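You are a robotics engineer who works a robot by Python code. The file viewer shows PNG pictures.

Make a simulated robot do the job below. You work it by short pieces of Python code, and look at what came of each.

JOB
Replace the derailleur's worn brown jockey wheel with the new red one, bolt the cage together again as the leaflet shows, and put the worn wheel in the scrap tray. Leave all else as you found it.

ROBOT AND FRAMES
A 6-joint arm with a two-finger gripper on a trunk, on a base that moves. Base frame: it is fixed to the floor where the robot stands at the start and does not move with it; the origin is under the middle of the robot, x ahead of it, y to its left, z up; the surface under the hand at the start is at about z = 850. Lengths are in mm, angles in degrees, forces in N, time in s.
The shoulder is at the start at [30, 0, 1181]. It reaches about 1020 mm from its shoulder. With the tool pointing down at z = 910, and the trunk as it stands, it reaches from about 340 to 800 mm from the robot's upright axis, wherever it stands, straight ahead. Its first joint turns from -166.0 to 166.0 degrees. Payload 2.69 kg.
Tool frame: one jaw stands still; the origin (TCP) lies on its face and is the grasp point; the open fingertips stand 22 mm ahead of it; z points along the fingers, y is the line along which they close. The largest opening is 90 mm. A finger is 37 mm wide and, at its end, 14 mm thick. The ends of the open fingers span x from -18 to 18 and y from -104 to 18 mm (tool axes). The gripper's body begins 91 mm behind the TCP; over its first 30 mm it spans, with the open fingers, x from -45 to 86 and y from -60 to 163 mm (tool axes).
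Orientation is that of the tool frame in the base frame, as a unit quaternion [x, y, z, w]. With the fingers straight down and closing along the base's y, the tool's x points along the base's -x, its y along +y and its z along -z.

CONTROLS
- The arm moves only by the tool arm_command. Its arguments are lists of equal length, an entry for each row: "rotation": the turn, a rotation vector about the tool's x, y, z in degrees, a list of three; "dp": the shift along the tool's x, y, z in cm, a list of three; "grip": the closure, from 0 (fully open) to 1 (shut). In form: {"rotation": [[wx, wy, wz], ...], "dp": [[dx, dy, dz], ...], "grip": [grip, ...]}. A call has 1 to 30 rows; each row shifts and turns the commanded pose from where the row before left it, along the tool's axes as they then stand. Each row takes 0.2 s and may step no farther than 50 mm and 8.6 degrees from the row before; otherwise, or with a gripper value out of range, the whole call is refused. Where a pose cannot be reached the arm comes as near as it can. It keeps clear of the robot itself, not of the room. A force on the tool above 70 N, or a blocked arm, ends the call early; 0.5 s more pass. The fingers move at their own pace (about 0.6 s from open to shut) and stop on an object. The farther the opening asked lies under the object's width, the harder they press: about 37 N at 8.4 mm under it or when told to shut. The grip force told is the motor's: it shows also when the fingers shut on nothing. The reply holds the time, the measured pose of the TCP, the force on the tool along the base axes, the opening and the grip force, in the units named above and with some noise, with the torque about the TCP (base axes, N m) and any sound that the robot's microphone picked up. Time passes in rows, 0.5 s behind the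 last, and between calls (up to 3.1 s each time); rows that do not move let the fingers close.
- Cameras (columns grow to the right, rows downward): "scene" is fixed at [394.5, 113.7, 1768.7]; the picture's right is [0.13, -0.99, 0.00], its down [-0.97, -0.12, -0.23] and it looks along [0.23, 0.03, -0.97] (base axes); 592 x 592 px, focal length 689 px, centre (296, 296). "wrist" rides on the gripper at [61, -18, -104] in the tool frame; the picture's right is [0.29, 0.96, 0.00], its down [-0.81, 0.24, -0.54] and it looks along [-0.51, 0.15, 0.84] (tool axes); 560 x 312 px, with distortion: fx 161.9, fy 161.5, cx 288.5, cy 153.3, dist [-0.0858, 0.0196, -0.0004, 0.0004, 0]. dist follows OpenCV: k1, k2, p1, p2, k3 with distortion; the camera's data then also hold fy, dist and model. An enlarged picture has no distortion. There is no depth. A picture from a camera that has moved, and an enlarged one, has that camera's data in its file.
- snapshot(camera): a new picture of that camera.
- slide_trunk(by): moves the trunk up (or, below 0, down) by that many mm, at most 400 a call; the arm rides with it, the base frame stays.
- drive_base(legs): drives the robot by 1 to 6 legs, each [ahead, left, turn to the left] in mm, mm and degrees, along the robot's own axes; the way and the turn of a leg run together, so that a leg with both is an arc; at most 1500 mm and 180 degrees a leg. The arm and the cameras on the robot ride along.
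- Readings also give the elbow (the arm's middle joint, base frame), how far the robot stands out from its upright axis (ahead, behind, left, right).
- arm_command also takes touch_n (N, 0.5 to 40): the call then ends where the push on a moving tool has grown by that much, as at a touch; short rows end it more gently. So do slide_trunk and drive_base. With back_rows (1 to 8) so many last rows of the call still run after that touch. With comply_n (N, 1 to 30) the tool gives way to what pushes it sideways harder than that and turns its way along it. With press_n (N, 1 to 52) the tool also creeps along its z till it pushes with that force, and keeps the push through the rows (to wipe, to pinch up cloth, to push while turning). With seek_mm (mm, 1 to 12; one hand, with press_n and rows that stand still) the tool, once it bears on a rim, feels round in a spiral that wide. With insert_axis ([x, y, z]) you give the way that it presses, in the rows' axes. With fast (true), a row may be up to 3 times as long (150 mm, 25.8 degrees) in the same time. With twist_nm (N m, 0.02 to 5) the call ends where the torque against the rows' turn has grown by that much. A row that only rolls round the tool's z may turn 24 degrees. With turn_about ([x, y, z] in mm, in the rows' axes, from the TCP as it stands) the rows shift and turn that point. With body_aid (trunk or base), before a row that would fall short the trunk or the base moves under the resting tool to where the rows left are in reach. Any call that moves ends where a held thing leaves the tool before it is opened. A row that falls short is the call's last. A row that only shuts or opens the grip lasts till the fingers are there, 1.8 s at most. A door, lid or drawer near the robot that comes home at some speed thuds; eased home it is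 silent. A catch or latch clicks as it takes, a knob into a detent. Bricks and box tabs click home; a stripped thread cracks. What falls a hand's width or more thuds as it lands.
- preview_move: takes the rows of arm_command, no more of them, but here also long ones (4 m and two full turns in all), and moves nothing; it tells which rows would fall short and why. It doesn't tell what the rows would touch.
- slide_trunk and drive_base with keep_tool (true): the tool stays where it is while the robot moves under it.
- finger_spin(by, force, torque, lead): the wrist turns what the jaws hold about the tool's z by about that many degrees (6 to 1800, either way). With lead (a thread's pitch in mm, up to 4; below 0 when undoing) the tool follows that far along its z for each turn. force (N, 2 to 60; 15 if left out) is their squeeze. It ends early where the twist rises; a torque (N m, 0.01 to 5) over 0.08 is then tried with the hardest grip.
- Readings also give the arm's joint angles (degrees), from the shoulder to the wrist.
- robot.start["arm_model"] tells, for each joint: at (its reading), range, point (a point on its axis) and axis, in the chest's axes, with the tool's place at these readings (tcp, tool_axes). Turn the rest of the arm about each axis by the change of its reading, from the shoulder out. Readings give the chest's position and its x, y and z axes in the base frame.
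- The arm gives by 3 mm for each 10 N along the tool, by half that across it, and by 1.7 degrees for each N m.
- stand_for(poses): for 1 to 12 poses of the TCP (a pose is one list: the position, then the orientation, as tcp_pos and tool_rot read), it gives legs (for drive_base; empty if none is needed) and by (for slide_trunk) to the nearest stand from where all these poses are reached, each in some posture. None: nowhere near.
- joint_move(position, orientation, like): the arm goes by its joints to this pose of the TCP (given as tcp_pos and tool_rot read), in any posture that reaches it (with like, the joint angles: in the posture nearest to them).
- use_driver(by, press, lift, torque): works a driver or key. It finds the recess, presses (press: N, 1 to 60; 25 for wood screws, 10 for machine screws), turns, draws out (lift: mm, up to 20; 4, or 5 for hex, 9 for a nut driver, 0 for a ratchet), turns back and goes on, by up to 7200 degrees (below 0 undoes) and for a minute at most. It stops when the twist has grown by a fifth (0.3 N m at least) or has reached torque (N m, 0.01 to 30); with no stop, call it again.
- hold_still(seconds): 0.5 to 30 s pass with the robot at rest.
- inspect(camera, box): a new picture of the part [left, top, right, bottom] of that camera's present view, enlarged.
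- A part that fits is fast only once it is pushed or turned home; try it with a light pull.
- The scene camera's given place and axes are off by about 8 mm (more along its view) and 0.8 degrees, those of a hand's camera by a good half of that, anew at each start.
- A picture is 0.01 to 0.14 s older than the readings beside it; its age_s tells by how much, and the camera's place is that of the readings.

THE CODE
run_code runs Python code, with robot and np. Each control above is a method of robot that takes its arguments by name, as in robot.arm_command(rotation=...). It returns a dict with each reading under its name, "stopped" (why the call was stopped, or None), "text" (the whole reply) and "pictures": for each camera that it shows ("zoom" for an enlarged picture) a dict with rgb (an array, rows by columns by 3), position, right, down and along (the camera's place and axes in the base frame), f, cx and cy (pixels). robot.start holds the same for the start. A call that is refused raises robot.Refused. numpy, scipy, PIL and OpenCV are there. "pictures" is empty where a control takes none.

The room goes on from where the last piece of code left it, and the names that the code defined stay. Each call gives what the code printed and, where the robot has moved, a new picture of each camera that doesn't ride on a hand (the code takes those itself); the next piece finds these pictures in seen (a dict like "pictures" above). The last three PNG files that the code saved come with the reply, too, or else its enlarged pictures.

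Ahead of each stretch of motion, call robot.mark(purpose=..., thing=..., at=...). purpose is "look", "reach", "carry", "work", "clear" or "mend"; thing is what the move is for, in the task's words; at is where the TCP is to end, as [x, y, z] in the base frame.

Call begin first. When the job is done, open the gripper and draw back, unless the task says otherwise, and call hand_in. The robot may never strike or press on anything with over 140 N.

Request:
begin()

```text
The code runs in /workdir/runs/start0.
time_s: 0.0
tcp_pos: [596.4, -136.2, 1137.5]
tool_rot: [0.0, 1.0, 0.0, -0.001]
wrist_force: [0.5, -0.3, -0.3]
moment: [0.03, 0.03, -0.03]
gripper_width: 90.1
grasp_force: 0.1
joint angles: [13.5, 28.8, 0.0, 89.2, 0.0, 61.9, -13.6]
elbow: [250.8, -54.2, 1517.5]
trunk travel left (down, up): [-250.0, 290.0]
robot x, y, heading: [-5.9, 0.8, 0.1]
stands out: [650.0, 270.0, 270.0, 270.0]
chest position: [2.5, -1.0, 1180.7]
chest axes: [[1.0, 0.0, -0.0032], [0.0, 1.0, 0.0007], [0.0032, -0.0007, 1.0]]
at 0 s; pictures: scene
```

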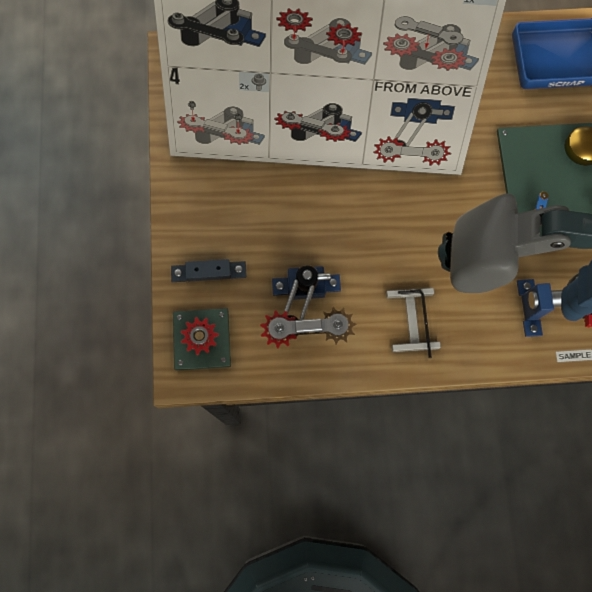

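```python
from PIL import Image
import json
print({k:(v if k!='pictures' else list(v)) for k,v in robot.start.items() if k!='text'})
def sv(p,name,scale=1):
    im=Image.fromarray(np.asarray(p['rgb']).astype(np.uint8))
    if scale!=1: im=im.resize((int(im.width*scale),int(im.height*scale)),Image.LANCZOS)
    im.save(name)
r=robot.inspect(camera='scene',box=[150,0,510,180]); sv(r['pictures']['zoom'],'a.png'); print({k:v for k,v in r['pictures']['zoom'].items() if k!='rgb'}, r['pictures']['zoom']['rgb'].shape)
r=robot.inspect(camera='scene',box=[250,250,370,370]); sv(r['pictures']['zoom'],'b.png')
r=robot.snapshot(camera='wrist'); print({k:v for k,v in r['pictures']['wrist'].items() if k!='rgb'});sv(r['pictures']['wrist'],'c.png',2)
```

```text
{'stopped': None, 'time_s': 0.0, 'tcp_pos': [596.4, -136.2, 1137.5], 'tool_rot': [0.0, 1.0, 0.0, -0.001], 'wrist_force': [0.5, -0.3, -0.3], 'moment': [0.03, 0.03, -0.03], 'gripper_width': 90.1, 'grasp_force': 0.1, 'joint angles': [13.5, 28.8, 0.0, 89.2, 0.0, 61.9, -13.6], 'elbow': [250.8, -54.2, 1517.5], 'trunk travel left (down, up)': [-250.0, 290.0], 'robot x, y, heading': [-5.9, 0.8, 0.1], 'stands out': [650.0, 270.0, 270.0, 270.0], 'chest position': [2.5, -1.0, 1180.7], 'chest axes': [[1.0, 0.0, -0.0032], [0.0, 1.0, 0.0007], [0.0032, -0.0007, 1.0]], 'pictures': ['scene', 'wrist'], 'arm_model': {'at': [13.54, 28.76, 0.0, 89.22, 0.03, 61.91, -13.56], 'range': [[-164.0, 164.0], [-84.0, 118.0], [0.0, 0.0], [2.0, 147.0], [-164.0, 164.0], [-115.0, 115.0], [-172.0, 172.0]], 'point': [[26.8, 0.7, -172.4], [26.3, 0.8, 0.8], [82.9, -12.8, 107.6], [248.7, -52.8, 338.0], [369.6, -81.9, 317.1], [588.6, -134.6, 198.4], [588.9, -134.7, 128.4]], 'axis': [[0.0032, -0.0007, -1.0], [0.2342, 0.9722, 0.0001], [0.0, 0.0, 0.0], [0.2342, 0.9722, 0.0001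], [0.86, -0.2071, -0.4664], [0.2344, 0.9721, 0.0005], [0.0051, -0.0007, -1.0]], 'slides': [False, False, False, False, False, False, False], 'tcp': [589.8, -134.8, -39.6], 'tool_axes': [[-1.0, -0.0001, -0.0051], [-0.0001, 1.0, -0.0007], [0.0051, -0.0007, -1.0]]}}
{'position': array([ 394.5,  113.7, 1768.7]), 'right': array([ 0.1255, -0.9921,  0.    ]), 'down': array([-0.9657, -0.1222, -0.2292]), 'along': array([ 0.2273,  0.0288, -0.9734]), 'f': 1133.6, 'cx': 240.1, 'cy': 486.8, 'age_s': 0.033} (592, 592, 3)
{'position': array([ 535.8, -155.2, 1241.6]), 'right': array([-2.889e-01,  9.574e-01,  7.000e-04]), 'down': array([0.8088, 0.2436, 0.5353]), 'along': array([ 0.5122,  0.1552, -0.8447]), 'f': 161.9, 'cx': 288.5, 'cy': 153.3, 'fy': 161.5, 'dist': array([-0.0858,  0.0196, -0.0004,  0.0004,  0.    ]), 'model': 'radial', 'age_s': 0.045}
at 0 s; pictures: a.png, b.png, c.png
```

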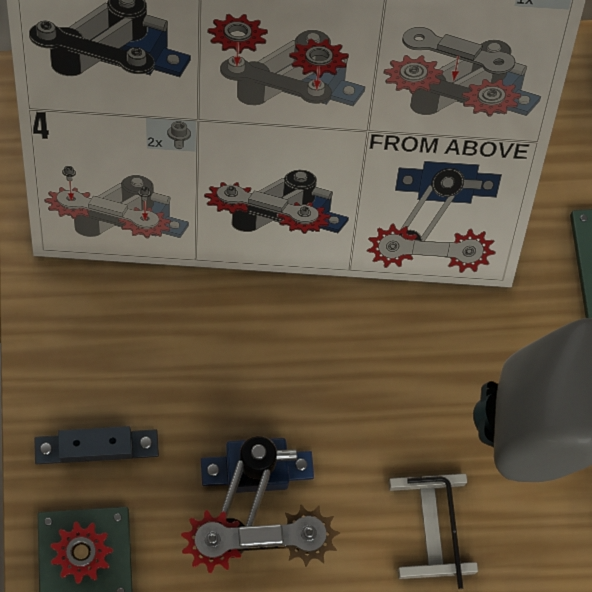

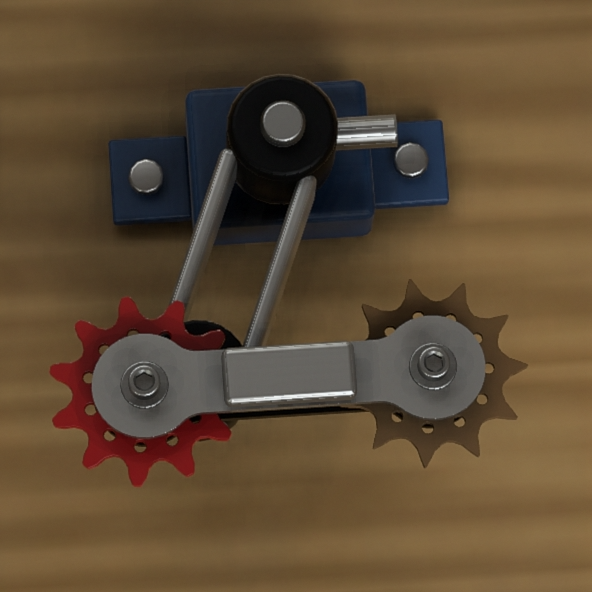

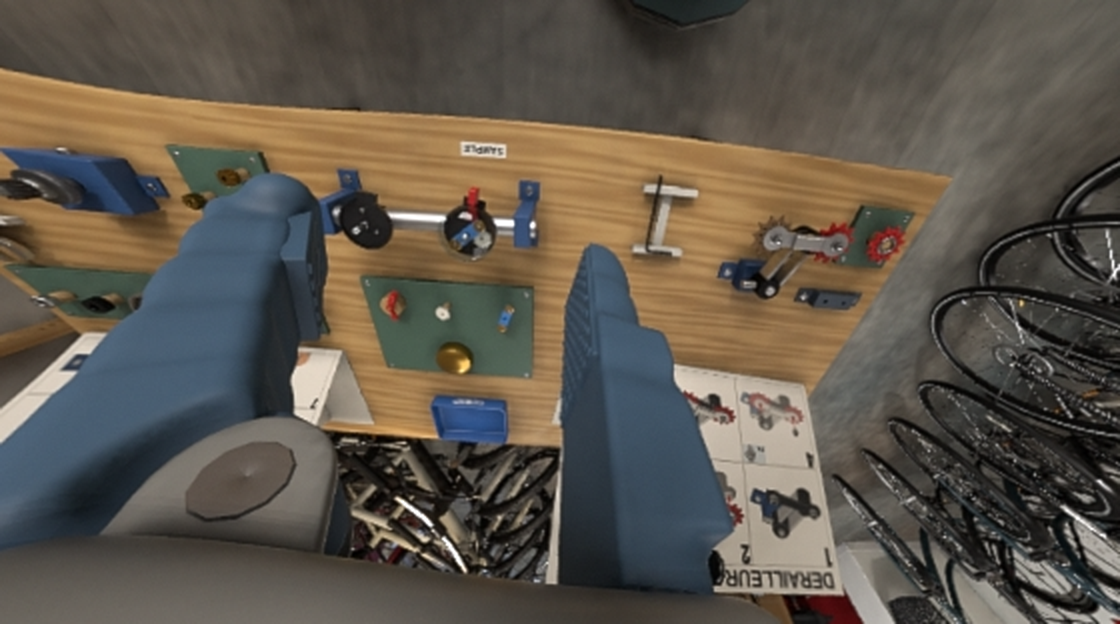

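```python
def zoom(cam,box,name):
    r=robot.inspect(camera=cam,box=box); p=r['pictures']['zoom']; sv(p,name); return p
pa=zoom('scene',[160,240,260,340],'a.png')
pb=zoom('scene',[365,275,465,375],'b.png')
pc=zoom('scene',[155,290,255,390],'c.png')
```

```text
at 0 s; pictures: a.png, b.png, c.png
```

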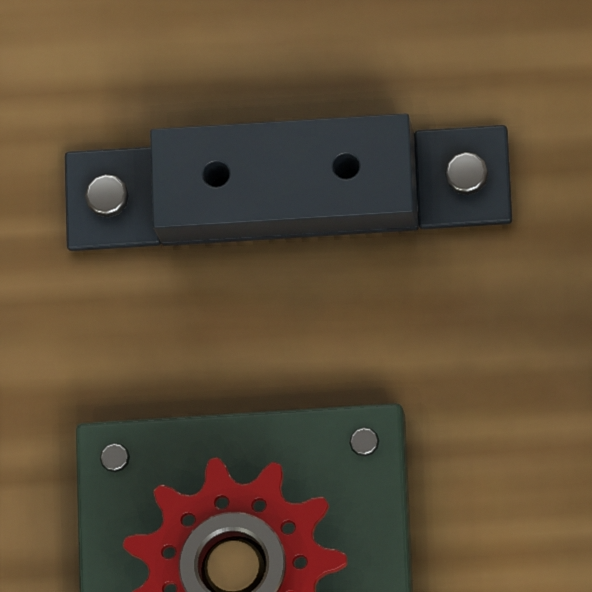

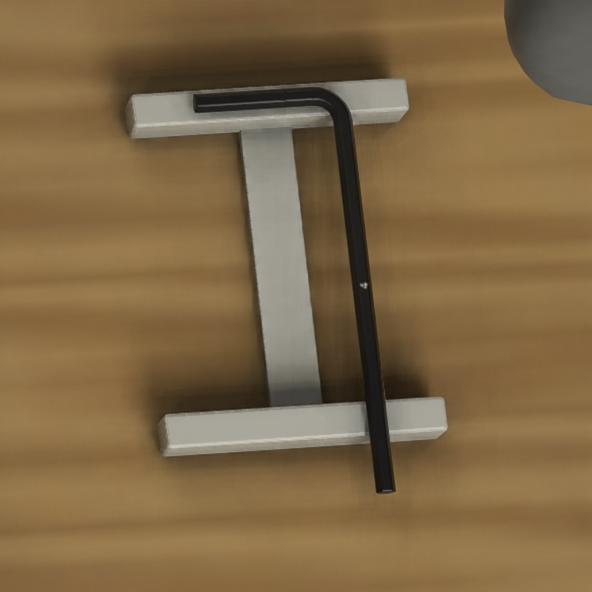

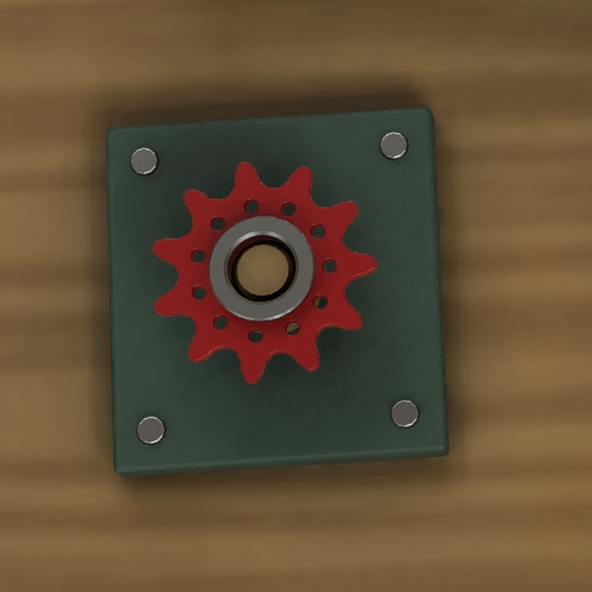

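```python
zoom('scene',[160,0,330,170],'a.png')
zoom('scene',[330,0,510,180],'b.png')
zoom('wrist',[325,175,430,305],'c.png')
```

```text
at 0 s; pictures: a.png, b.png, c.png
```

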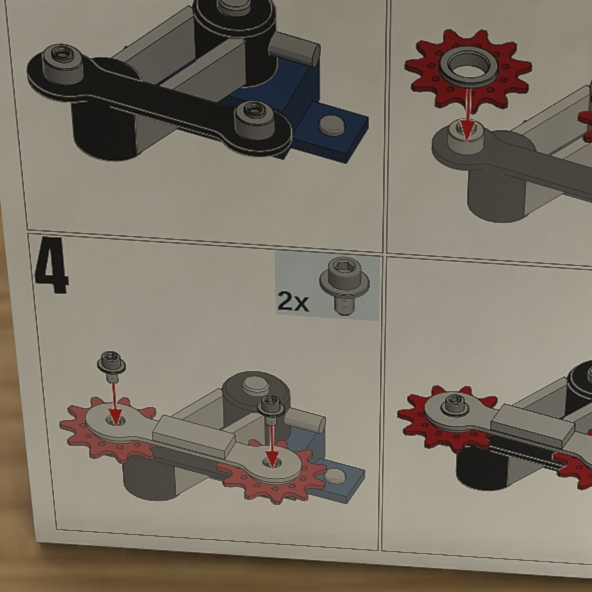

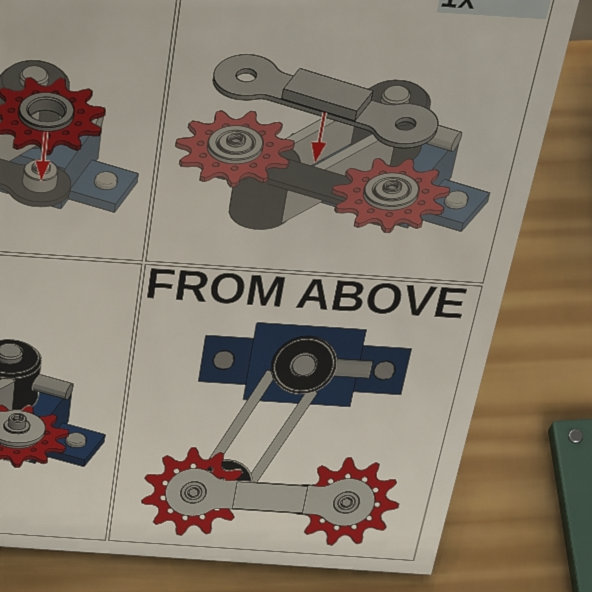

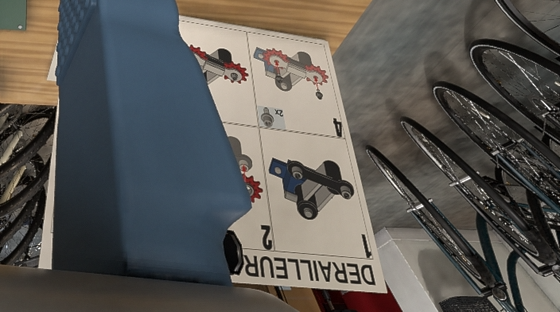

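```python
wk=zoom('wrist',[295,82,375,134],'a.png')
wd=zoom('wrist',[355,100,448,158],'b.png')
ww=zoom('wrist',[392,98,485,158],'c.png')
for p in (wk,wd,ww): print({k:v for k,v in p.items() if k!='rgb'})
sv(wk,'a.png',2);sv(wd,'b.png',2);sv(ww,'c.png',2)
```

```text
{'position': array([ 535.8, -155.2, 1241.6]), 'right': array([-2.889e-01,  9.574e-01,  7.000e-04]), 'down': array([0.8088, 0.2436, 0.5353]), 'along': array([ 0.5122,  0.1552, -0.8447]), 'f': 919.2, 'cx': 6.2, 'cy': 421.8, 'age_s': 0.045}
{'position': array([ 535.8, -155.2, 1241.6]), 'right': array([-2.889e-01,  9.574e-01,  7.000e-04]), 'down': array([0.8088, 0.2436, 0.5353]), 'along': array([ 0.5122,  0.1552, -0.8447]), 'f': 802.7, 'cx': -314.8, 'cy': 286.1, 'age_s': 0.045}
{'position': array([ 535.8, -155.2, 1241.6]), 'right': array([-2.889e-01,  9.574e-01,  7.000e-04]), 'down': array([0.8088, 0.2436, 0.5353]), 'along': array([ 0.5122,  0.1552, -0.8447]), 'f': 764.1, 'cx': -482.5, 'cy': 286.9, 'age_s': 0.045}
at 0 s; pictures: a.png, b.png, c.png
```

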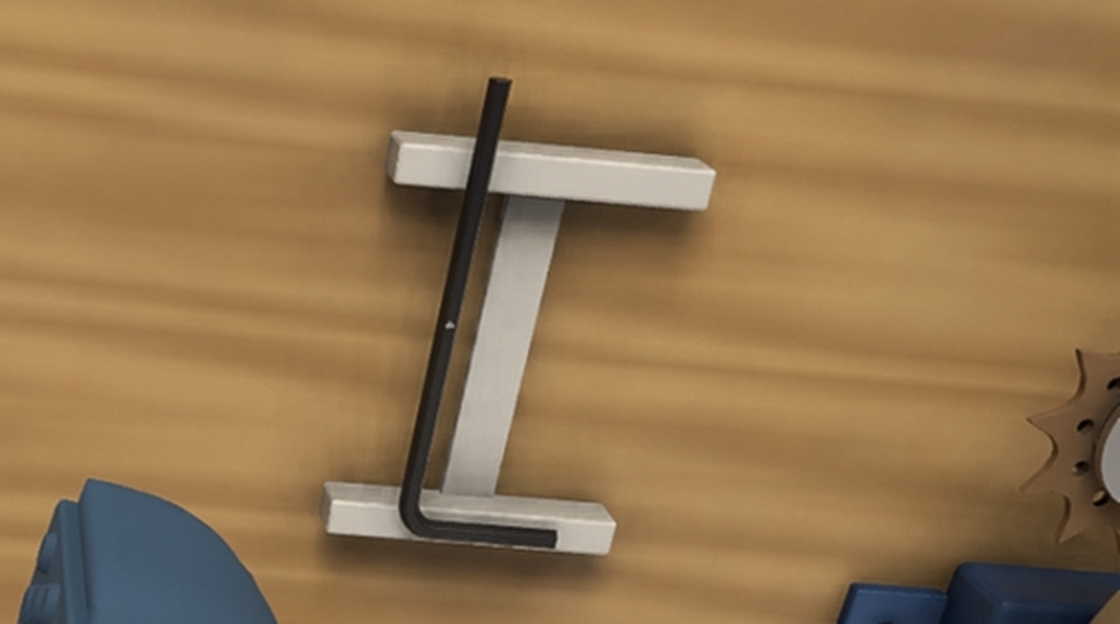

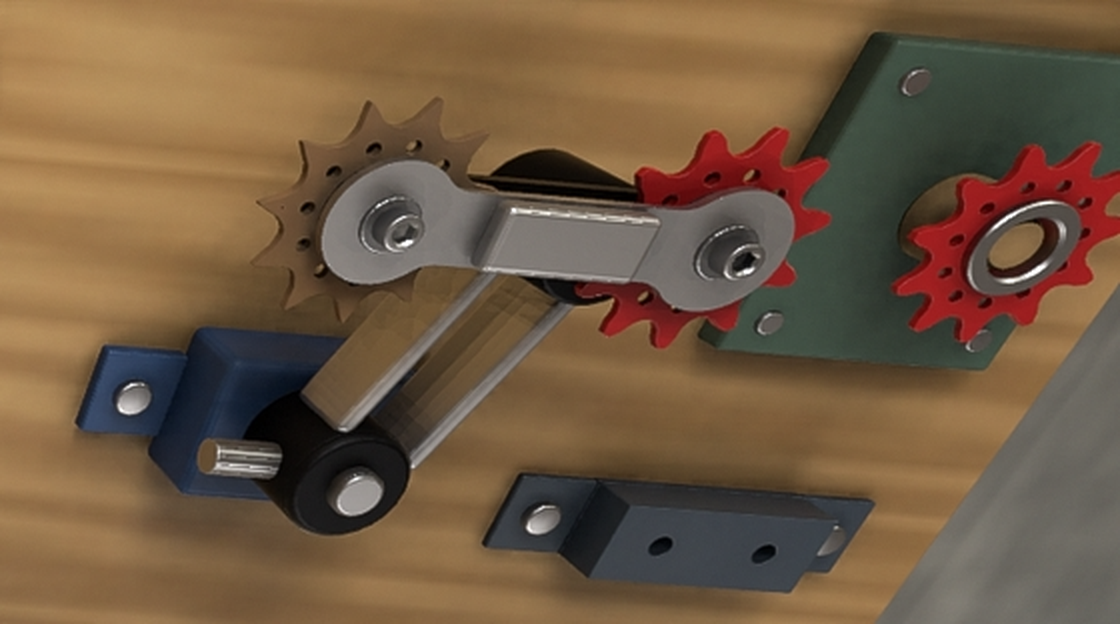

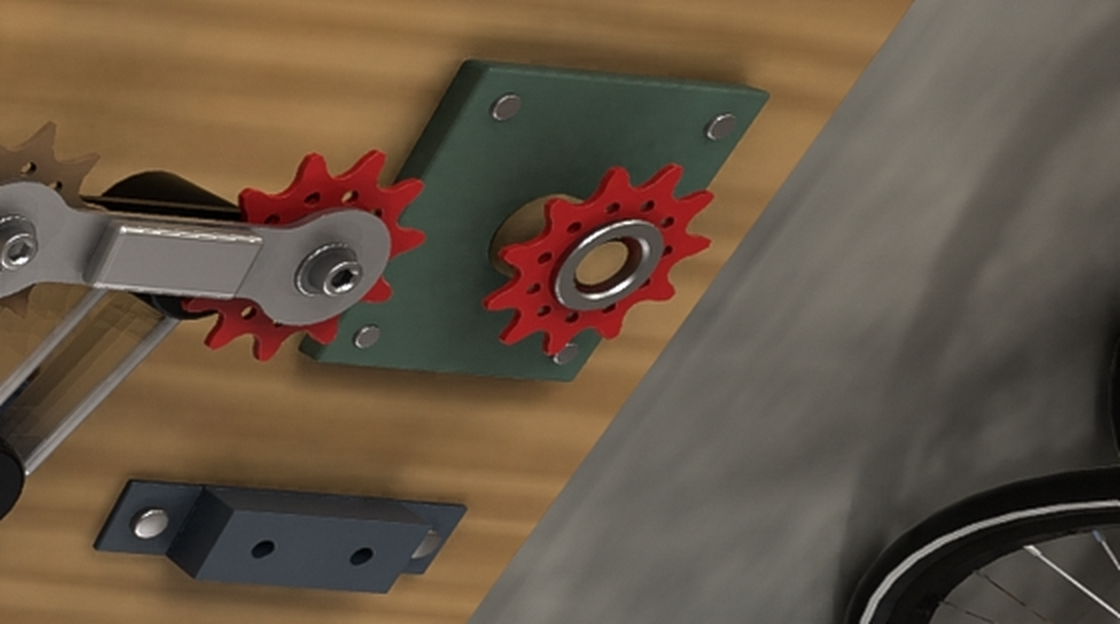

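```python
from scipy.spatial.transform import Rotation as Rot
np.set_printoptions(precision=2,suppress=True,linewidth=160)
pd=zoom('scene',[250,250,370,370],'b.png')
def ray(p,u,v):
    d=np.array(p['right'])*(u-p['cx'])/p['f']+np.array(p['down'])*(v-p['cy'])/p['f']+np.array(p['along'])
    return np.array(p['position'],float),d/np.linalg.norm(d)
def tri(*rays):
    A=np.zeros((3,3));b=np.zeros(3)
    for o,d in rays:
        M=np.eye(3)-np.outer(d,d);A+=M;b+=M@o
    x=np.linalg.solve(A,b)
    return x,[float(np.linalg.norm(np.cross(x-o,d))) for o,d in rays]
def onz(p,u,v,z):
    o,d=ray(p,u,v);return o+d*(z-o[2])/d[2]
def proj(p,X):
    d=np.array(X)-p['position'];z=d@p['along']
    return np.array([p['cx']+p['f']*(d@p['right'])/z,p['cy']+p['f']*(d@p['down'])/z])
pts={
'key long tip':(pb,386,491,wk,501,79),
'key dot':(pb,364,286,wk,450,325),
'key short tip':(pb,194,103,wk,556,539),
'far bar top corner R front':(pb,408,105,wk,331,501),
'near bar top corner L front':(pb,167,443,wk,716,173),
'strip near far bar L':(pb,240,131,wk,494,495),
'bolt R':(pd,433,361,wd,405,233),
'bolt L':(pd,144,380,wd,745,261),
'pivot top':(pd,283,121,wd,361,494),
'rivet R':(pd,411,158,wd,134,398),
'hole R':(pa,346,166,wd,660,546),
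'hole L':(pa,216,174,wd,763,554),
'holder rivet R':(pa,466,171,wd,543,520),
'holder foot corner':(pa,507,126,wd,484,543),
'new wheel':(pc,261,267,ww,610,265),
'green rivet':(pc,405,413,ww,507,107),
'green rivet2':(pc,151,429,ww,722,126),
'plate rib corner':(pd,352,343,wd,481,268),
'brown tooth':(pd,527,365,wd,257,202),
'red tooth':(pd,50,371,wd,831,217),
}
for k,(p1,u1,v1,p2,u2,v2) in pts.items():
    x,e=tri(ray(p1,u1,v1),ray(p2,u2/2,v2/2));print(k,x,np.round(e,1))
```

```text
key long tip [559.02 -45.86 854.63] [12.8 12.8]
key dot [603.6  -37.36 865.6 ] [13.2 13.2]
key short tip [639.72   3.72 868.55] [12.6 12.6]
far bar top corner R front [645.75 -45.34 867.68] [12.8 12.8]
near bar top corner L front [563.29   3.71 854.26] [12.3 12.3]
strip near far bar L [637.81  -8.78 856.34] [12.8 12.8]
bolt R [575.87  83.02 922.19] [11.6 11.6]
bolt L [561.33 155.51 921.32] [11. 11.]
pivot top [638.02 127.36 904.8 ] [11.2 11.2]
rivet R [645.07  91.6  858.78] [12. 12.]
hole R [642.56 249.93 864.02] [10.9 10.9]
hole L [636.92 279.62 863.32] [10.8 10.8]
holder rivet R [647.7  223.38 854.23] [11.2 11.2]
holder foot corner [660.22 215.61 851.12] [10.9 10.9]
new wheel [545.1  261.04 876.19] [10.4 10.4]
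green rivet [520.12 227.78 853.64] [10.9 10.9]
green rivet2 [508.81 284.12 853.26] [10.3 10.3]
plate rib corner [578.07 103.89 921.11] [11.5 11.5]
brown tooth [580.8   58.34 909.3 ] [11.9 11.9]
red tooth [556.06 180.06 908.49] [4.2 4.2]
at 0 s; pictures: b.png
```

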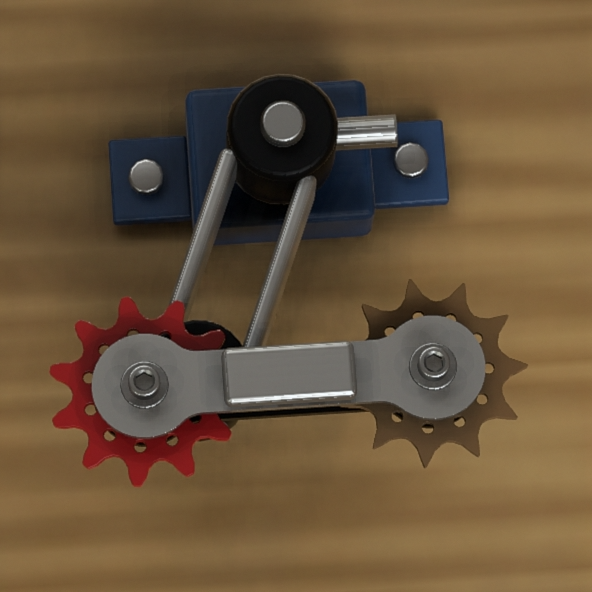

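```python
f1=zoom('wrist',[0,60,280,312],'a.png');sv(f1,'a.png',2)
f2=zoom('wrist',[220,110,420,312],'b.png');sv(f2,'b.png',2)
f3=zoom('scene',[420,170,592,342],'c.png')
for p in (f1,f2,f3): print({k:v for k,v in p.items() if k!='rgb'})
```

```text
{'position': array([ 535.8, -155.2, 1241.6]), 'right': array([-0.29,  0.96,  0.  ]), 'down': array([0.81, 0.24, 0.54]), 'along': array([ 0.51,  0.16, -0.84]), 'f': 181.8, 'cx': 358.0, 'cy': 114.1, 'age_s': 0.045}
{'position': array([ 535.8, -155.2, 1241.6]), 'right': array([-0.29,  0.96,  0.  ]), 'down': array([0.81, 0.24, 0.54]), 'along': array([ 0.51,  0.16, -0.84]), 'f': 227.9, 'cx': 230.5, 'cy': 64.6, 'age_s': 0.045}
{'position': array([ 394.5,  113.7, 1768.7]), 'right': array([ 0.13, -0.99,  0.  ]), 'down': array([-0.97, -0.12, -0.23]), 'along': array([ 0.23,  0.03, -0.97]), 'f': 2372.7, 'cx': -426.8, 'cy': 433.7, 'age_s': 0.033}
at 0 s; pictures: a.png, b.png, c.png
```

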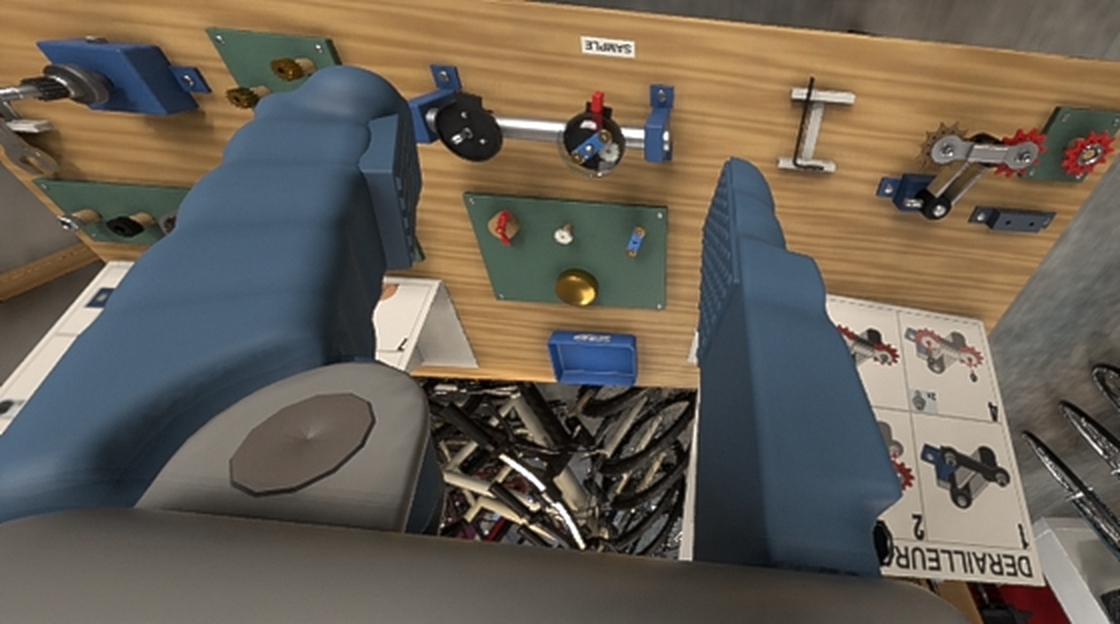

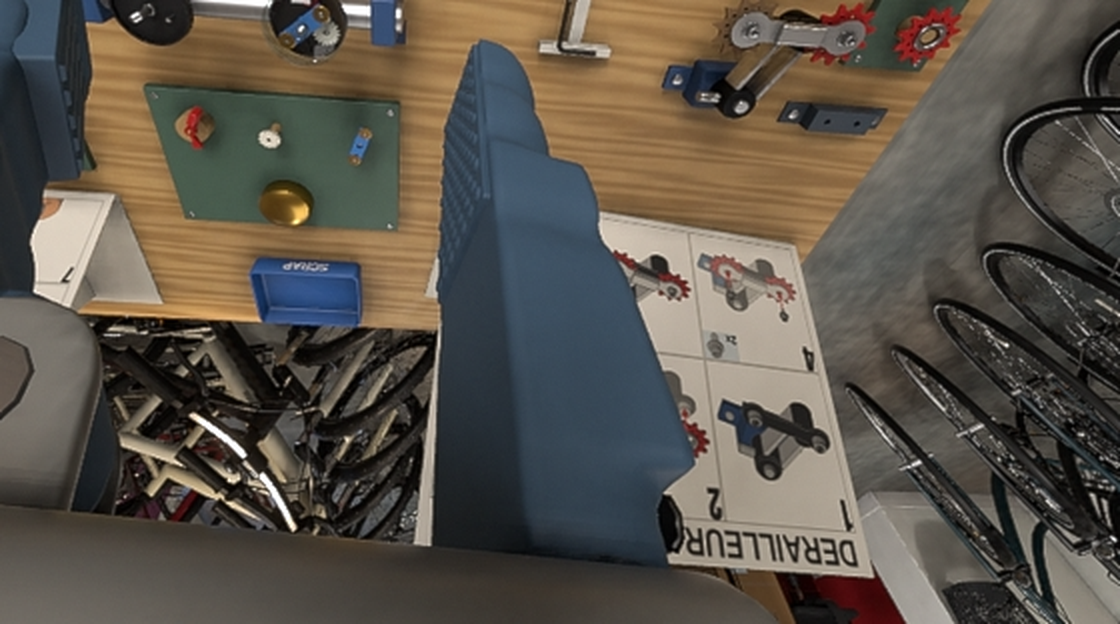

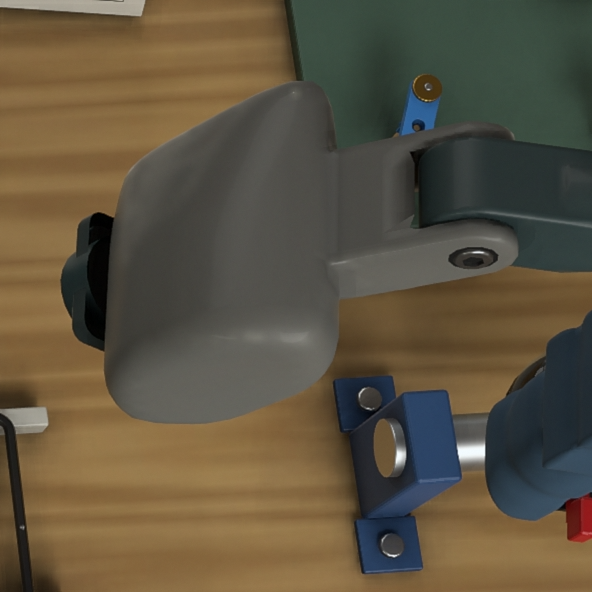

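```python
from scipy.optimize import least_squares
def Rcam(p):
    M=np.column_stack([p['right'],p['down'],p['along']]).astype(float)
    U,_,Vt=np.linalg.svd(M);return U@Vt
def is_scene(p): return abs(p['position'][2]-1768.7)<1
cal={'s':np.zeros(6),'w':np.zeros(6)}
def cam(p,c=None):
    c=c or cal; d=c['s'] if is_scene(p) else c['w']
    R=Rcam(p);return np.array(p['position'],float)+R@d[:3],R@Rot.from_rotvec(np.radians(d[3:])).as_matrix()
def proj(p,X,c=None):
    o,R=cam(p,c);q=(np.asarray(X,float)-o)@R
    return np.stack([p['cx']+p['f']*q[...,0]/q[...,2],p['cy']+p['f']*q[...,1]/q[...,2]],-1)
def ray(p,u,v,c=None):
    o,R=cam(p,c);d=R@np.array([(u-p['cx'])/p['f'],(v-p['cy'])/p['f'],1]);return o,d/np.linalg.norm(d)
obs={}
def add(name,p,u,v,s=1,sig=1.0): obs.setdefault(name,[]).append((p,u/s,v/s,sig))
for k,(p1,u1,v1,p2,u2,v2) in pts.items():
    if k=='red tooth':continue
    add(k,p1,u1,v1,1,1.5);add(k,p2,u2,v2,2,1.0)
zprior={'holder foot corner':(854,3)}
samez=[('bolt R','bolt L'),('hole R','hole L'),('green rivet','green rivet2'),('far bar top corner R front','near bar top corner L front'),('key long tip','key short tip')]
P={}
extra=[]
def BA(verbose=True):
    names=[k for k in obs if len(obs[k])>=2]
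    X0=np.array([tri(*[ray(p,u,v) for p,u,v,_ in obs[k]])[0] for k in names])
    def res(x,detail=False):
        c={'s':x[:6],'w':x[6:12]};X=dict(zip(names,x[12:].reshape(-1,3)));r=[];D={}
        for k in names:
            D[k]=[]
            for p,u,v,sig in obs[k]:
                e=(proj(p,X[k],c)-[u,v]);r+=list(e/sig);D[k].append(e)
        r+=list(x[:6]/[6,6,10,.6,.6,.6]);r+=list(x[6:12]/[3.5,3.5,5,.35,.35,.35])
        for k,(z,s) in zprior.items():
            if k in X:r.append((X[k][2]-z)/s)
        for a,b in samez:
            if a in X and b in X:r.append((X[a][2]-X[b][2])/.3)
        for f in extra: r+=list(f(X,c))
        return (D if detail else np.array(r))
    s=least_squares(res,np.r_[cal['s'],cal['w'],X0.ravel()],loss='soft_l1',f_scale=2)
    cal['s']=s.x[:6];cal['w']=s.x[6:12];P.update(dict(zip(names,s.x[12:].reshape(-1,3))))
    sd=np.sqrt(np.diag(np.linalg.inv(s.jac.T@s.jac)))
    print('cal',cal,'sd',sd[:12],'cost',s.cost)
    if verbose:
        D=res(s.x,True)
        for i,k in enumerate(names):print(k,P[k],'sd',sd[12+3*i:15+3*i],'res',np.round([np.linalg.norm(e) for e in D[k]],1))
BA()
```

```text
cal {'s': array([-0.28, -7.04,  1.65,  0.88,  0.2 , -0.74]), 'w': array([ 0.25, -1.91, -1.9 , -0.05,  0.06,  0.15])} sd [5.05 4.82 7.84 0.33 0.36 0.32 3.32 3.32 3.82 0.29 0.29 0.31] cost 5.145041702915275
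key long tip [568.2  -46.66 867.84] sd [4.38 3.97 3.3 ] res [0.3 0.2]
key dot [613.82 -37.25 869.58] sd [4.47 4.01 3.46] res [1.1 0.8]
key short tip [651.12   4.8  867.84] sd [4.63 4.17 3.29] res [0.1 0.1]
far bar top corner R front [658.34 -44.38 864.33] sd [4.63 4.05 3.31] res [0.6 0.5]
near bar top corner L front [572.59   2.48 864.37] sd [4.43 4.12 3.3 ] res [1.  0.7]
strip near far bar L [649.29  -7.87 855.79] sd [4.62 4.16 3.44] res [0.1 0.1]
bolt R [584.76  82.25 927.5 ] sd [4.36 4.21 2.78] res [0.1 0.1]
bolt L [569.79 153.8  927.48] sd [4.47 4.63 2.78] res [0.1 0.1]
pivot top [647.73 128.48 906.77] sd [4.62 4.58 2.88] res [0.5 0.4]
rivet R [655.49  92.68 860.21] sd [4.73 4.56 3.19] res [0.2 0.1]
hole R [651.41 250.2  867.55] sd [5.   5.47 3.01] res [0.2 0.3]
hole L [645.41 279.4  867.53] sd [5.05 5.7  3.01] res [0.4 0.3]
holder rivet R [656.87 223.88 857.49] sd [4.98 5.34 3.1 ] res [0.2 0.2]
holder foot corner [669.8  216.54 853.95] sd [5.   5.29 2.88] res [0.7 0.8]
new wheel [553.39 257.74 883.73] sd [4.8  5.42 2.98] res [0.4 0.3]
green rivet [528.86 223.67 862.71] sd [4.77 5.23 3.08] res [0.3 0.4]
green rivet2 [517.44 279.13 862.68] sd [4.9  5.67 3.08] res [0.2 0.2]
plate rib corner [586.88 103.08 926.33] sd [4.4  4.34 2.84] res [0.3 0.2]
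brown tooth [589.9   57.71 914.73] sd [4.37 4.17 2.96] res [0.2 0.2]
at 0 s; pictures: none, as the robot has not moved
```

```python
s1=zoom('scene',[492,262,592,362],'a.png')
w1=zoom('wrist',[205,78,300,137],'b.png');sv(w1,'b.png',2)
s2=zoom('scene',[492,5,592,105],'c.png')
```

```text
at 0 s; pictures: a.png, b.png, c.png
```

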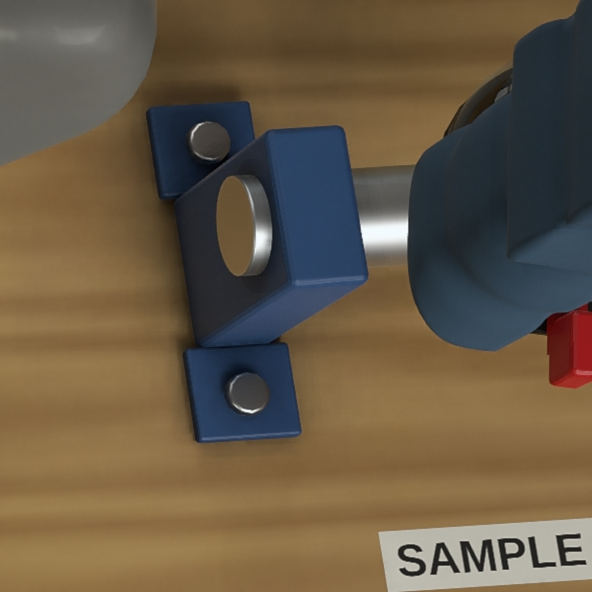

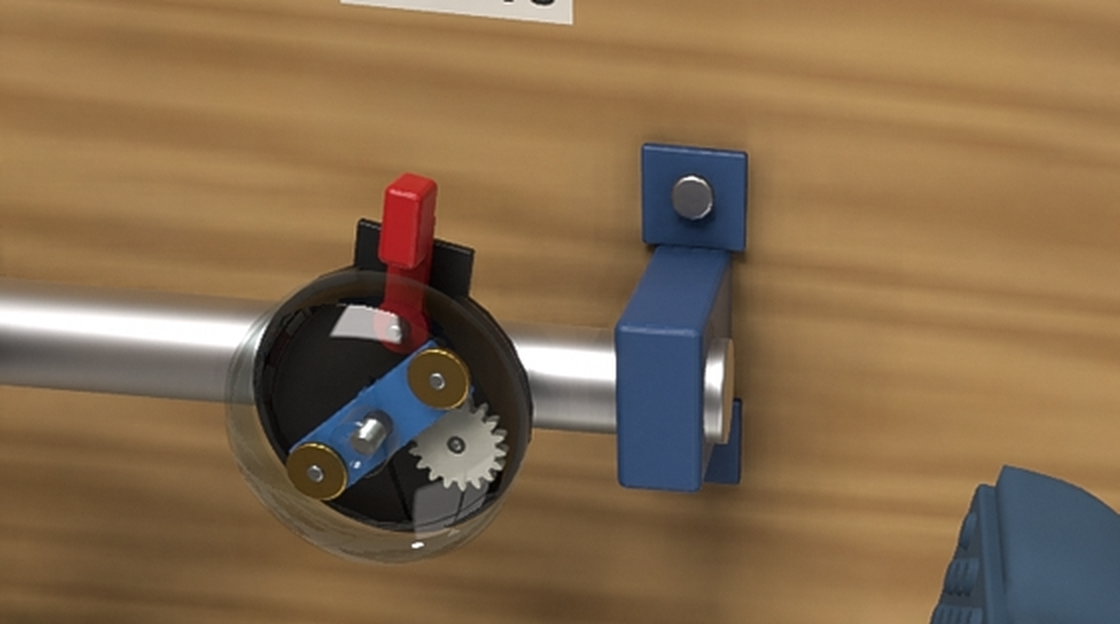

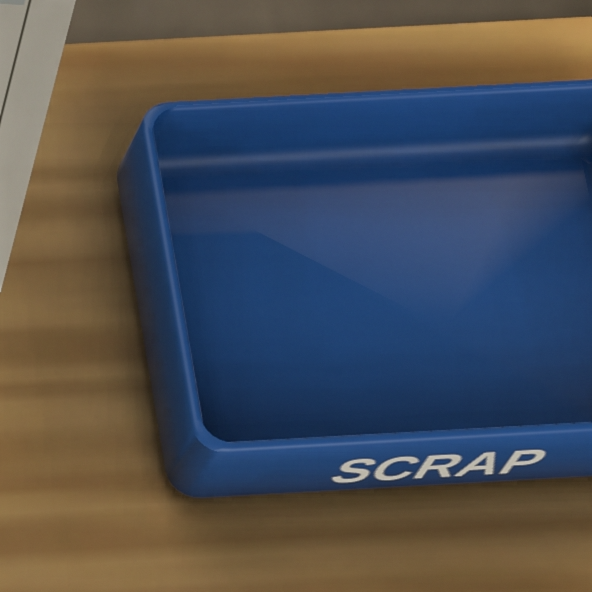

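```python
w2=zoom('wrist',[195,185,275,235],'a.png');sv(w2,'a.png',2)
add('br top nearL',s1,292,284,1,1.5);add('br top nearL',w1,699,330,2)
add('br top nearR',s1,366,277,1,1.5);add('br top nearR',w1,618,326,2)
add('br top farL',s1,269,131,1,1.5);add('br top farL',w1,698,490,2)
add('br rivet',s1,249,392,1,1.5);add('br rivet',w1,692,197,2)
add('label corner',s1,379,532,1,1.5);add('label corner',w1,573,24,2)
zprior['label corner']=(850.5,2)
BA()
for uv in [(160,110),(215,445),(590,428),(590,85)]:print(onz(s2,*uv,880))
S0=robot.start['pictures']['scene']
for uv in [(170,157),(462,175),(155,406),(590,382),(150,35)]:print(onz(S0,*uv,850))
```

```text
cal {'s': array([-0.22, -6.96,  1.19,  0.91,  0.17, -0.76]), 'w': array([ 0.26, -1.94, -1.67, -0.08,  0.07,  0.16])} sd [4.91 4.65 7.68 0.32 0.32 0.32 3.3  3.27 3.74 0.29 0.29 0.31] cost 5.458047341245586
key long tip [568.54 -46.34 867.34] sd [4.33 3.81 2.54] res [0.1 0. ]
key dot [614.21 -36.91 869.06] sd [4.39 3.84 2.65] res [0.9 0.7]
key short tip [651.56   5.2  867.34] sd [4.51 3.96 2.53] res [0.1 0.1]
far bar top corner R front [658.8  -44.04 863.81] sd [4.51 3.89 2.54] res [0.7 0.7]
near bar top corner L front [572.93   2.85 863.86] sd [4.38 3.91 2.54] res [1.2 0.8]
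strip near far bar L [649.74  -7.48 855.22] sd [4.51 3.96 2.64] res [0.1 0. ]
bolt R [585.07  82.67 927.12] sd [4.32 3.98 2.47] res [0.1 0.1]
bolt L [570.08 154.29 927.11] sd [4.43 4.34 2.47] res [0.1 0.1]
pivot top [648.13 128.99 906.34] sd [4.54 4.29 2.53] res [0.5 0.4]
rivet R [655.92  93.17 859.71] sd [4.63 4.27 2.64] res [0.2 0.2]
hole R [651.8  250.86 867.12] sd [4.91 5.03 2.62] res [0.3 0.3]
hole L [645.79 280.1  867.1 ] sd [4.97 5.23 2.62] res [0.5 0.4]
holder rivet R [657.28 224.53 857.04] sd [4.89 4.92 2.67] res [0.2 0.2]
holder foot corner [670.22 217.18 853.52] sd [4.91 4.89 2.47] res [0.7 0.8]
new wheel [553.66 258.36 883.33] sd [4.77 5.   2.63] res [0.3 0.2]
green rivet [529.12 224.25 862.29] sd [4.74 4.83 2.69] res [0.4 0.4]
green rivet2 [517.67 279.77 862.26] sd [4.88 5.21 2.69] res [0.2 0.2]
plate rib corner [587.19 103.52 925.94] sd [4.36 4.09 2.53] res [0.3 0.2]
brown tooth [590.22  58.11 914.32] sd [4.33 3.95 2.58] res [0.1 0.1]
br top nearL [ 640.8  -172.64  914.99] sd [4.32 3.81 3.08] res [0. 0.]
br top nearR [ 644.73 -188.51  914.65] sd [4.35 3.87 3.21] res [0.3 0.2]
br top farL [ 673.9  -165.49  916.4 ] sd [4.38 3.82 2.99] res [0.2 0.2]
br rivet [ 630.28 -183.62  857.28] sd [4.47 3.95 3.29] res [0.1 0.1]
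label corner [ 603.48 -216.89  850.71] sd [4.41 4.06 1.89] res [0.3 0.2]
[1082.25 -129.37  880.  ]
[ 990.18 -148.26  880.  ]
[1007.85 -239.13  880.  ]
[1104.77 -235.91  880.  ]
[811.91 350.38 850.  ]
[843.17 -70.84 850.  ]
[457.57 305.04 850.  ]
[ 569.04 -264.12  850.  ]
[1005.7   416.98  850.  ]
at 0 s; pictures: a.png
```

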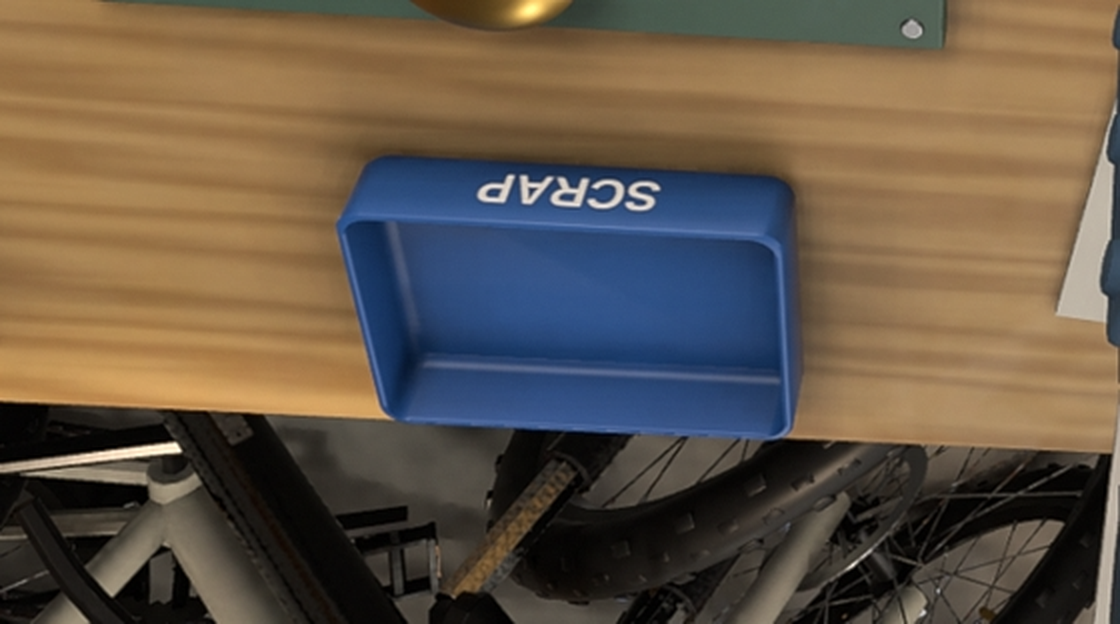

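```python
from scipy.spatial.transform import Slerp
st={'r':robot.start}
def pose(r=None):
    r=r or st['r'];return np.array(r['tcp_pos'],float),Rot.from_quat(r['tool_rot']).as_matrix()
def Rz(a):return Rot.from_euler('z',a,degrees=True).as_matrix()
def Rx(a):return Rot.from_euler('x',a,degrees=True).as_matrix()
def Ry(a):return Rot.from_euler('y',a,degrees=True).as_matrix()
RD=np.diag([-1.,1,-1])
def rows_from(seq,p0,R0):
    rot=[];dp=[]
    for p,R in seq:
        dp.append((R0.T@(p-p0)/10).tolist());rot.append(np.degrees(Rot.from_matrix(R0.T@R).as_rotvec()).tolist());p0,R0=p,R
    return rot,dp
def plan(wps,p0,R0,step=35,ang=7,ease=True,nmin=1):
    Ps=[p0]+[np.array(w[0],float) for w in wps];Rs=[R0]+[w[1] for w in wps]
    L=[max(np.linalg.norm(Ps[i+1]-Ps[i])/step,np.degrees(Rot.from_matrix(Rs[i].T@Rs[i+1]).magnitude())/ang,1e-4) for i in range(len(wps))]
    T=np.r_[0,np.cumsum(L)];tot=T[-1]
    n=max(int(np.ceil(tot))+(2 if ease and tot>1.5 else 0),nmin)
    w=np.ones(n)
    if ease and n>=4: w[0]=.5;w[-1]=.35;w[-2]=.75
    t=np.clip(np.cumsum(w)/w.sum()*tot,0,tot)
    sl=Slerp(T,Rot.from_matrix(np.array(Rs)));Ps=np.array(Ps)
    return [(np.array([np.interp(x,T,Ps[:,k]) for k in range(3)]),sl(x).as_matrix()) for x in t]
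def show(r):
    print('t',r['time_s'],'pos',r['tcp_pos'],'rot',r['tool_rot'],'F',r['wrist_force'],'M',r['moment'],'w',r['gripper_width'],'gf',r['grasp_force'],'q',r['joint angles'],'stop',r['stopped'])
    t=[l for l in r['text'].split('\n') if not l.startswith(('time_s','tcp_pos','tool_rot','wrist_force','moment','gripper_width','grasp_force','joint angles','elbow','trunk travel','robot x','stands out','chest'))]
    if t:print('  >',' | '.join(t))
G={'g':0.0}
def gr(w):return float(np.clip(1-w/90,0,1))
def go(wps,grip=None,step=35,ang=7,ease=True,nmin=1,hold=0,gfrac=(0,1),**kw):
    p0,R0=pose();seq=plan(wps,p0,R0,step,ang,ease,nmin);seq+= [seq[-1]]*hold
    rot,dp=rows_from(seq,p0,R0);n=len(rot)
    g1=G['g'] if grip is None else grip
    f=np.clip((np.arange(1,n+1)/n-gfrac[0])/max(gfrac[1]-gfrac[0],1e-6),0,1)
    gs=(G['g']+(g1-G['g'])*f).tolist()
    for i in range(0,n,30):
        r=robot.arm_command(rotation=rot[i:i+30],dp=dp[i:i+30],grip=gs[i:i+30],**kw);st['r']=r
        if r['stopped']:break
    G['g']=g1;show(r);return r
def preview(wps):
    p0,R0=pose();rot,dp=rows_from([(np.array(w[0],float),w[1]) for w in wps],p0,R0)
    r=robot.preview_move(rotation=rot,dp=dp,grip=[G['g']]*len(rot));print(r['text']);return r
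HD=11.7
ex=Rz(HD)[:,0];ey=Rz(HD)[:,1];ez=np.array([0,0,1.])
Rg=Rz(HD)@Rx(30)@RD
print(Rg)
Kg=P['key long tip']+ex*65
tg=Kg-Rg@np.array([0,-2,16.])
def Ruse(az):return Rz(HD+az)@Rx(-60)@RD
tip_t=np.array([-26,-2,16.])+33*np.array([0,.866,.5])
wps=[(tg-Rg[:,2]*60,Rg),(tg,Rg),(tg+ez*120,Rg)]
for az in (40,70,100,130):wps.append((P['bolt R']-Ruse(az)@tip_t,Ruse(az)))
for az in (130,100,70,40,0):wps.append((P['bolt L']-Ruse(az)@tip_t,Ruse(az)))
r=preview(wps);print(r.keys())
```

```text
[[-0.98 -0.18 -0.1 ]
 [-0.2   0.85  0.49]
 [ 0.    0.5  -0.87]]
would fall short: row 6, 7, 8, 9, 10 (row 6: joint 4 at its end (1 is at the shoulder); short by 14.0 mm and 25.0 degrees; another posture of the arm reaches the last pose; with body_aid the robot looks for a place from which the rows are in reach)
dict_keys(['stopped', 'text', 'would fall short', 'pictures'])
at 0 s; pictures: scene
```

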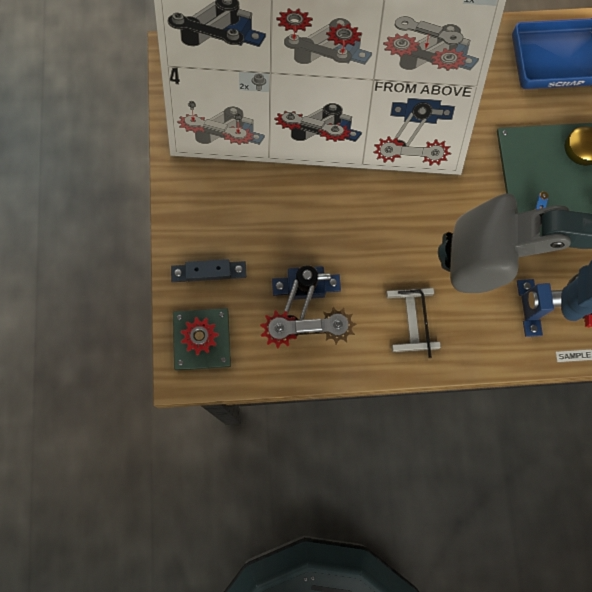

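```python
AM=robot.start['arm_model']
def fk(q,chest=None,full=False):
    chest=chest or st['r']
    R=np.eye(3);t=np.zeros(3);ptsj=[]
    for i in range(7):
        ax=np.array(AM['axis'][i]);pt=np.array(AM['point'][i]);ptsj.append(R@pt+t)
        if np.linalg.norm(ax)<.5:continue
        Ri=Rot.from_rotvec(ax/np.linalg.norm(ax)*np.radians(q[i]-AM['at'][i])).as_matrix()
        t=R@(pt-Ri@pt)+t;R=R@Ri
    C=np.array(chest['chest axes']).T;c=np.array(chest['chest position'])
    p=C@(R@np.array(AM['tcp'])+t)+c;Rt=C@R@np.array(AM['tool_axes']).T
    if full:return p,Rt,[C@x+c for x in ptsj]
    return p,Rt
def ik(p,R,q0,chest=None):
    idx=[0,1,3,4,5,6]
    def f(x):
        q=np.zeros(7);q[idx]=x;pp,RR=fk(q,chest);return np.r_[pp-p,np.degrees(Rot.from_matrix(R.T@RR).as_rotvec())*4]
    s=least_squares(f,np.array(q0)[idx]);q=np.zeros(7);q[idx]=s.x;return q,np.linalg.norm(s.fun)
print(fk(robot.start['joint angles']))
q=robot.start['joint angles']
q,e=ik(tg,Rg,q);print('grasp',q,e);qg=q
for b in ('bolt R','bolt L'):
    q=qg
    for az in (0,20,35,50,65,80,95,110):
        R=Ruse(az);p=P[b]-R@tip_t;q,e=ik(p,R,q)
        h=p+R@np.array([0,163,-100]);hs=Rz(HD).T@(h-P['bolt R']*[1,1,0])
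        print(b,az,q,round(e,1),'housing',hs)
print('wheel',Rz(HD).T@(P['new wheel']-P['bolt R']*[1,1,0]),'edge',Rz(HD).T@(np.array([457.6,305,850])-P['bolt R']*[1,1,0]))
```

```text
(array([ 592.38, -135.52, 1138.84]), array([[-1., -0.,  0.],
       [-0.,  1., -0.],
       [-0., -0., -1.]]))
grasp [ 13.9   60.66   0.    78.47  31.71  59.1  -46.56] 1.2617929491472958e-12
bolt R 0 [-31.16  53.36   0.    97.11 -58.65  72.97  60.93] 0.0 housing [-26.   182.96 875.23]
bolt R 20 [-31.59  47.81   0.   112.44 -79.06  61.9   67.49] 0.0 housing [-87.01 163.03 875.23]
bolt R 35 [-29.7   44.71   0.   122.52 -99.36  57.08  75.42] 0.0 housing [-126.24  134.96  875.23]
bolt R 50 [ -25.23   42.67    0.    130.73 -123.1    56.24   83.63] 0.0 housing [-156.87   97.69  875.23]
bolt R 65 [ -17.9    41.66    0.    136.24 -148.15   58.23   88.73] 0.0 housing [-176.81   53.76  875.23]
bolt R 80 [  -8.5    41.39    0.    138.21 -173.18   59.62   89.94] 0.0 housing [-184.69    6.17  875.23]
bolt R 95 [   0.91   41.66    0.    136.26 -197.99   58.03   90.74] 0.0 housing [-180.    -41.85  875.23]
bolt R 110 [   8.26   42.66    0.    130.77 -222.71   55.07   95.13] 0.0 housing [-163.03  -87.01  875.23]
bolt L 0 [-37.81  55.8    0.    90.91 -52.67  77.95  59.75] 0.0 housing [-26.15 256.13 875.21]
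bolt L 20 [-39.2   49.75   0.   106.84 -70.6   65.55  64.37] 0.0 housing [-87.16 236.21 875.21]
bolt L 35 [-38.36  46.15   0.   117.62 -88.73  59.    71.19] 0.0 housing [-126.39  208.13  875.21]
bolt L 50 [ -35.24   43.57    0.    126.85 -110.99   56.14   79.68] 0.0 housing [-157.02  170.86  875.21]
bolt L 65 [ -29.32   42.07    0.    133.82 -135.65   57.03   86.69] 0.0 housing [-176.96  126.93  875.21]
bolt L 80 [ -20.77   41.47    0.    137.64 -160.76   59.17   89.66] 0.0 housing [-184.85   79.34  875.21]
bolt L 95 [ -11.08   41.47    0.    137.64 -185.67   59.12   90.1 ] 0.0 housing [-180.15   31.33  875.21]
bolt L 110 [  -2.53   42.07    0.    133.82 -210.44   56.44   92.4 ] 0.0 housing [-163.19  -13.83  875.21]
wheel [  4.87 178.42 883.33] edge [-79.73 243.56 850.  ]
at 0 s; pictures: none, as the robot has not moved
```

```python
robot.mark(purpose='reach',thing='hex key',at=tg.tolist())
r=go([(tg-Rg[:,2]*120,Rg)],grip=gr(18),step=30,ang=6)
r=robot.snapshot(camera='wrist');W1=r['pictures']['wrist'];sv(W1,'a.png',2)
print({k:v for k,v in W1.items() if k!='rgb'}, r.keys())
g1=zoom('scene',[380,170,592,382],'b.png')
```

```text
t 2.8 pos [644.7, -97.5, 986.2] rot [-0.099, 0.961, 0.256, -0.025] F [0.1, 0.3, 0.0] M [0.01, 0.01, 0.01] w 17.6 gf 0.0 q [18.5, 53.0, 0.0, 74.7, 27.3, 70.3, -43.8] stop None
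  > joints allow a turn about the tool's z of: [210.0, -130.0]
{'position': array([ 597.9, -175.6, 1068.9]), 'right': array([-0.45,  0.75,  0.48]), 'down': array([0.8 , 0.11, 0.59]), 'along': array([ 0.39,  0.65, -0.65]), 'f': 161.9, 'cx': 288.5, 'cy': 153.3, 'fy': 161.5, 'dist': array([-0.09,  0.02, -0.  ,  0.  ,  0.  ]), 'model': 'radial', 'age_s': 0.034} dict_keys(['stopped', 'text', 'taken', 'pictures'])
at 3 s; pictures: scene, a.png, b.png
```

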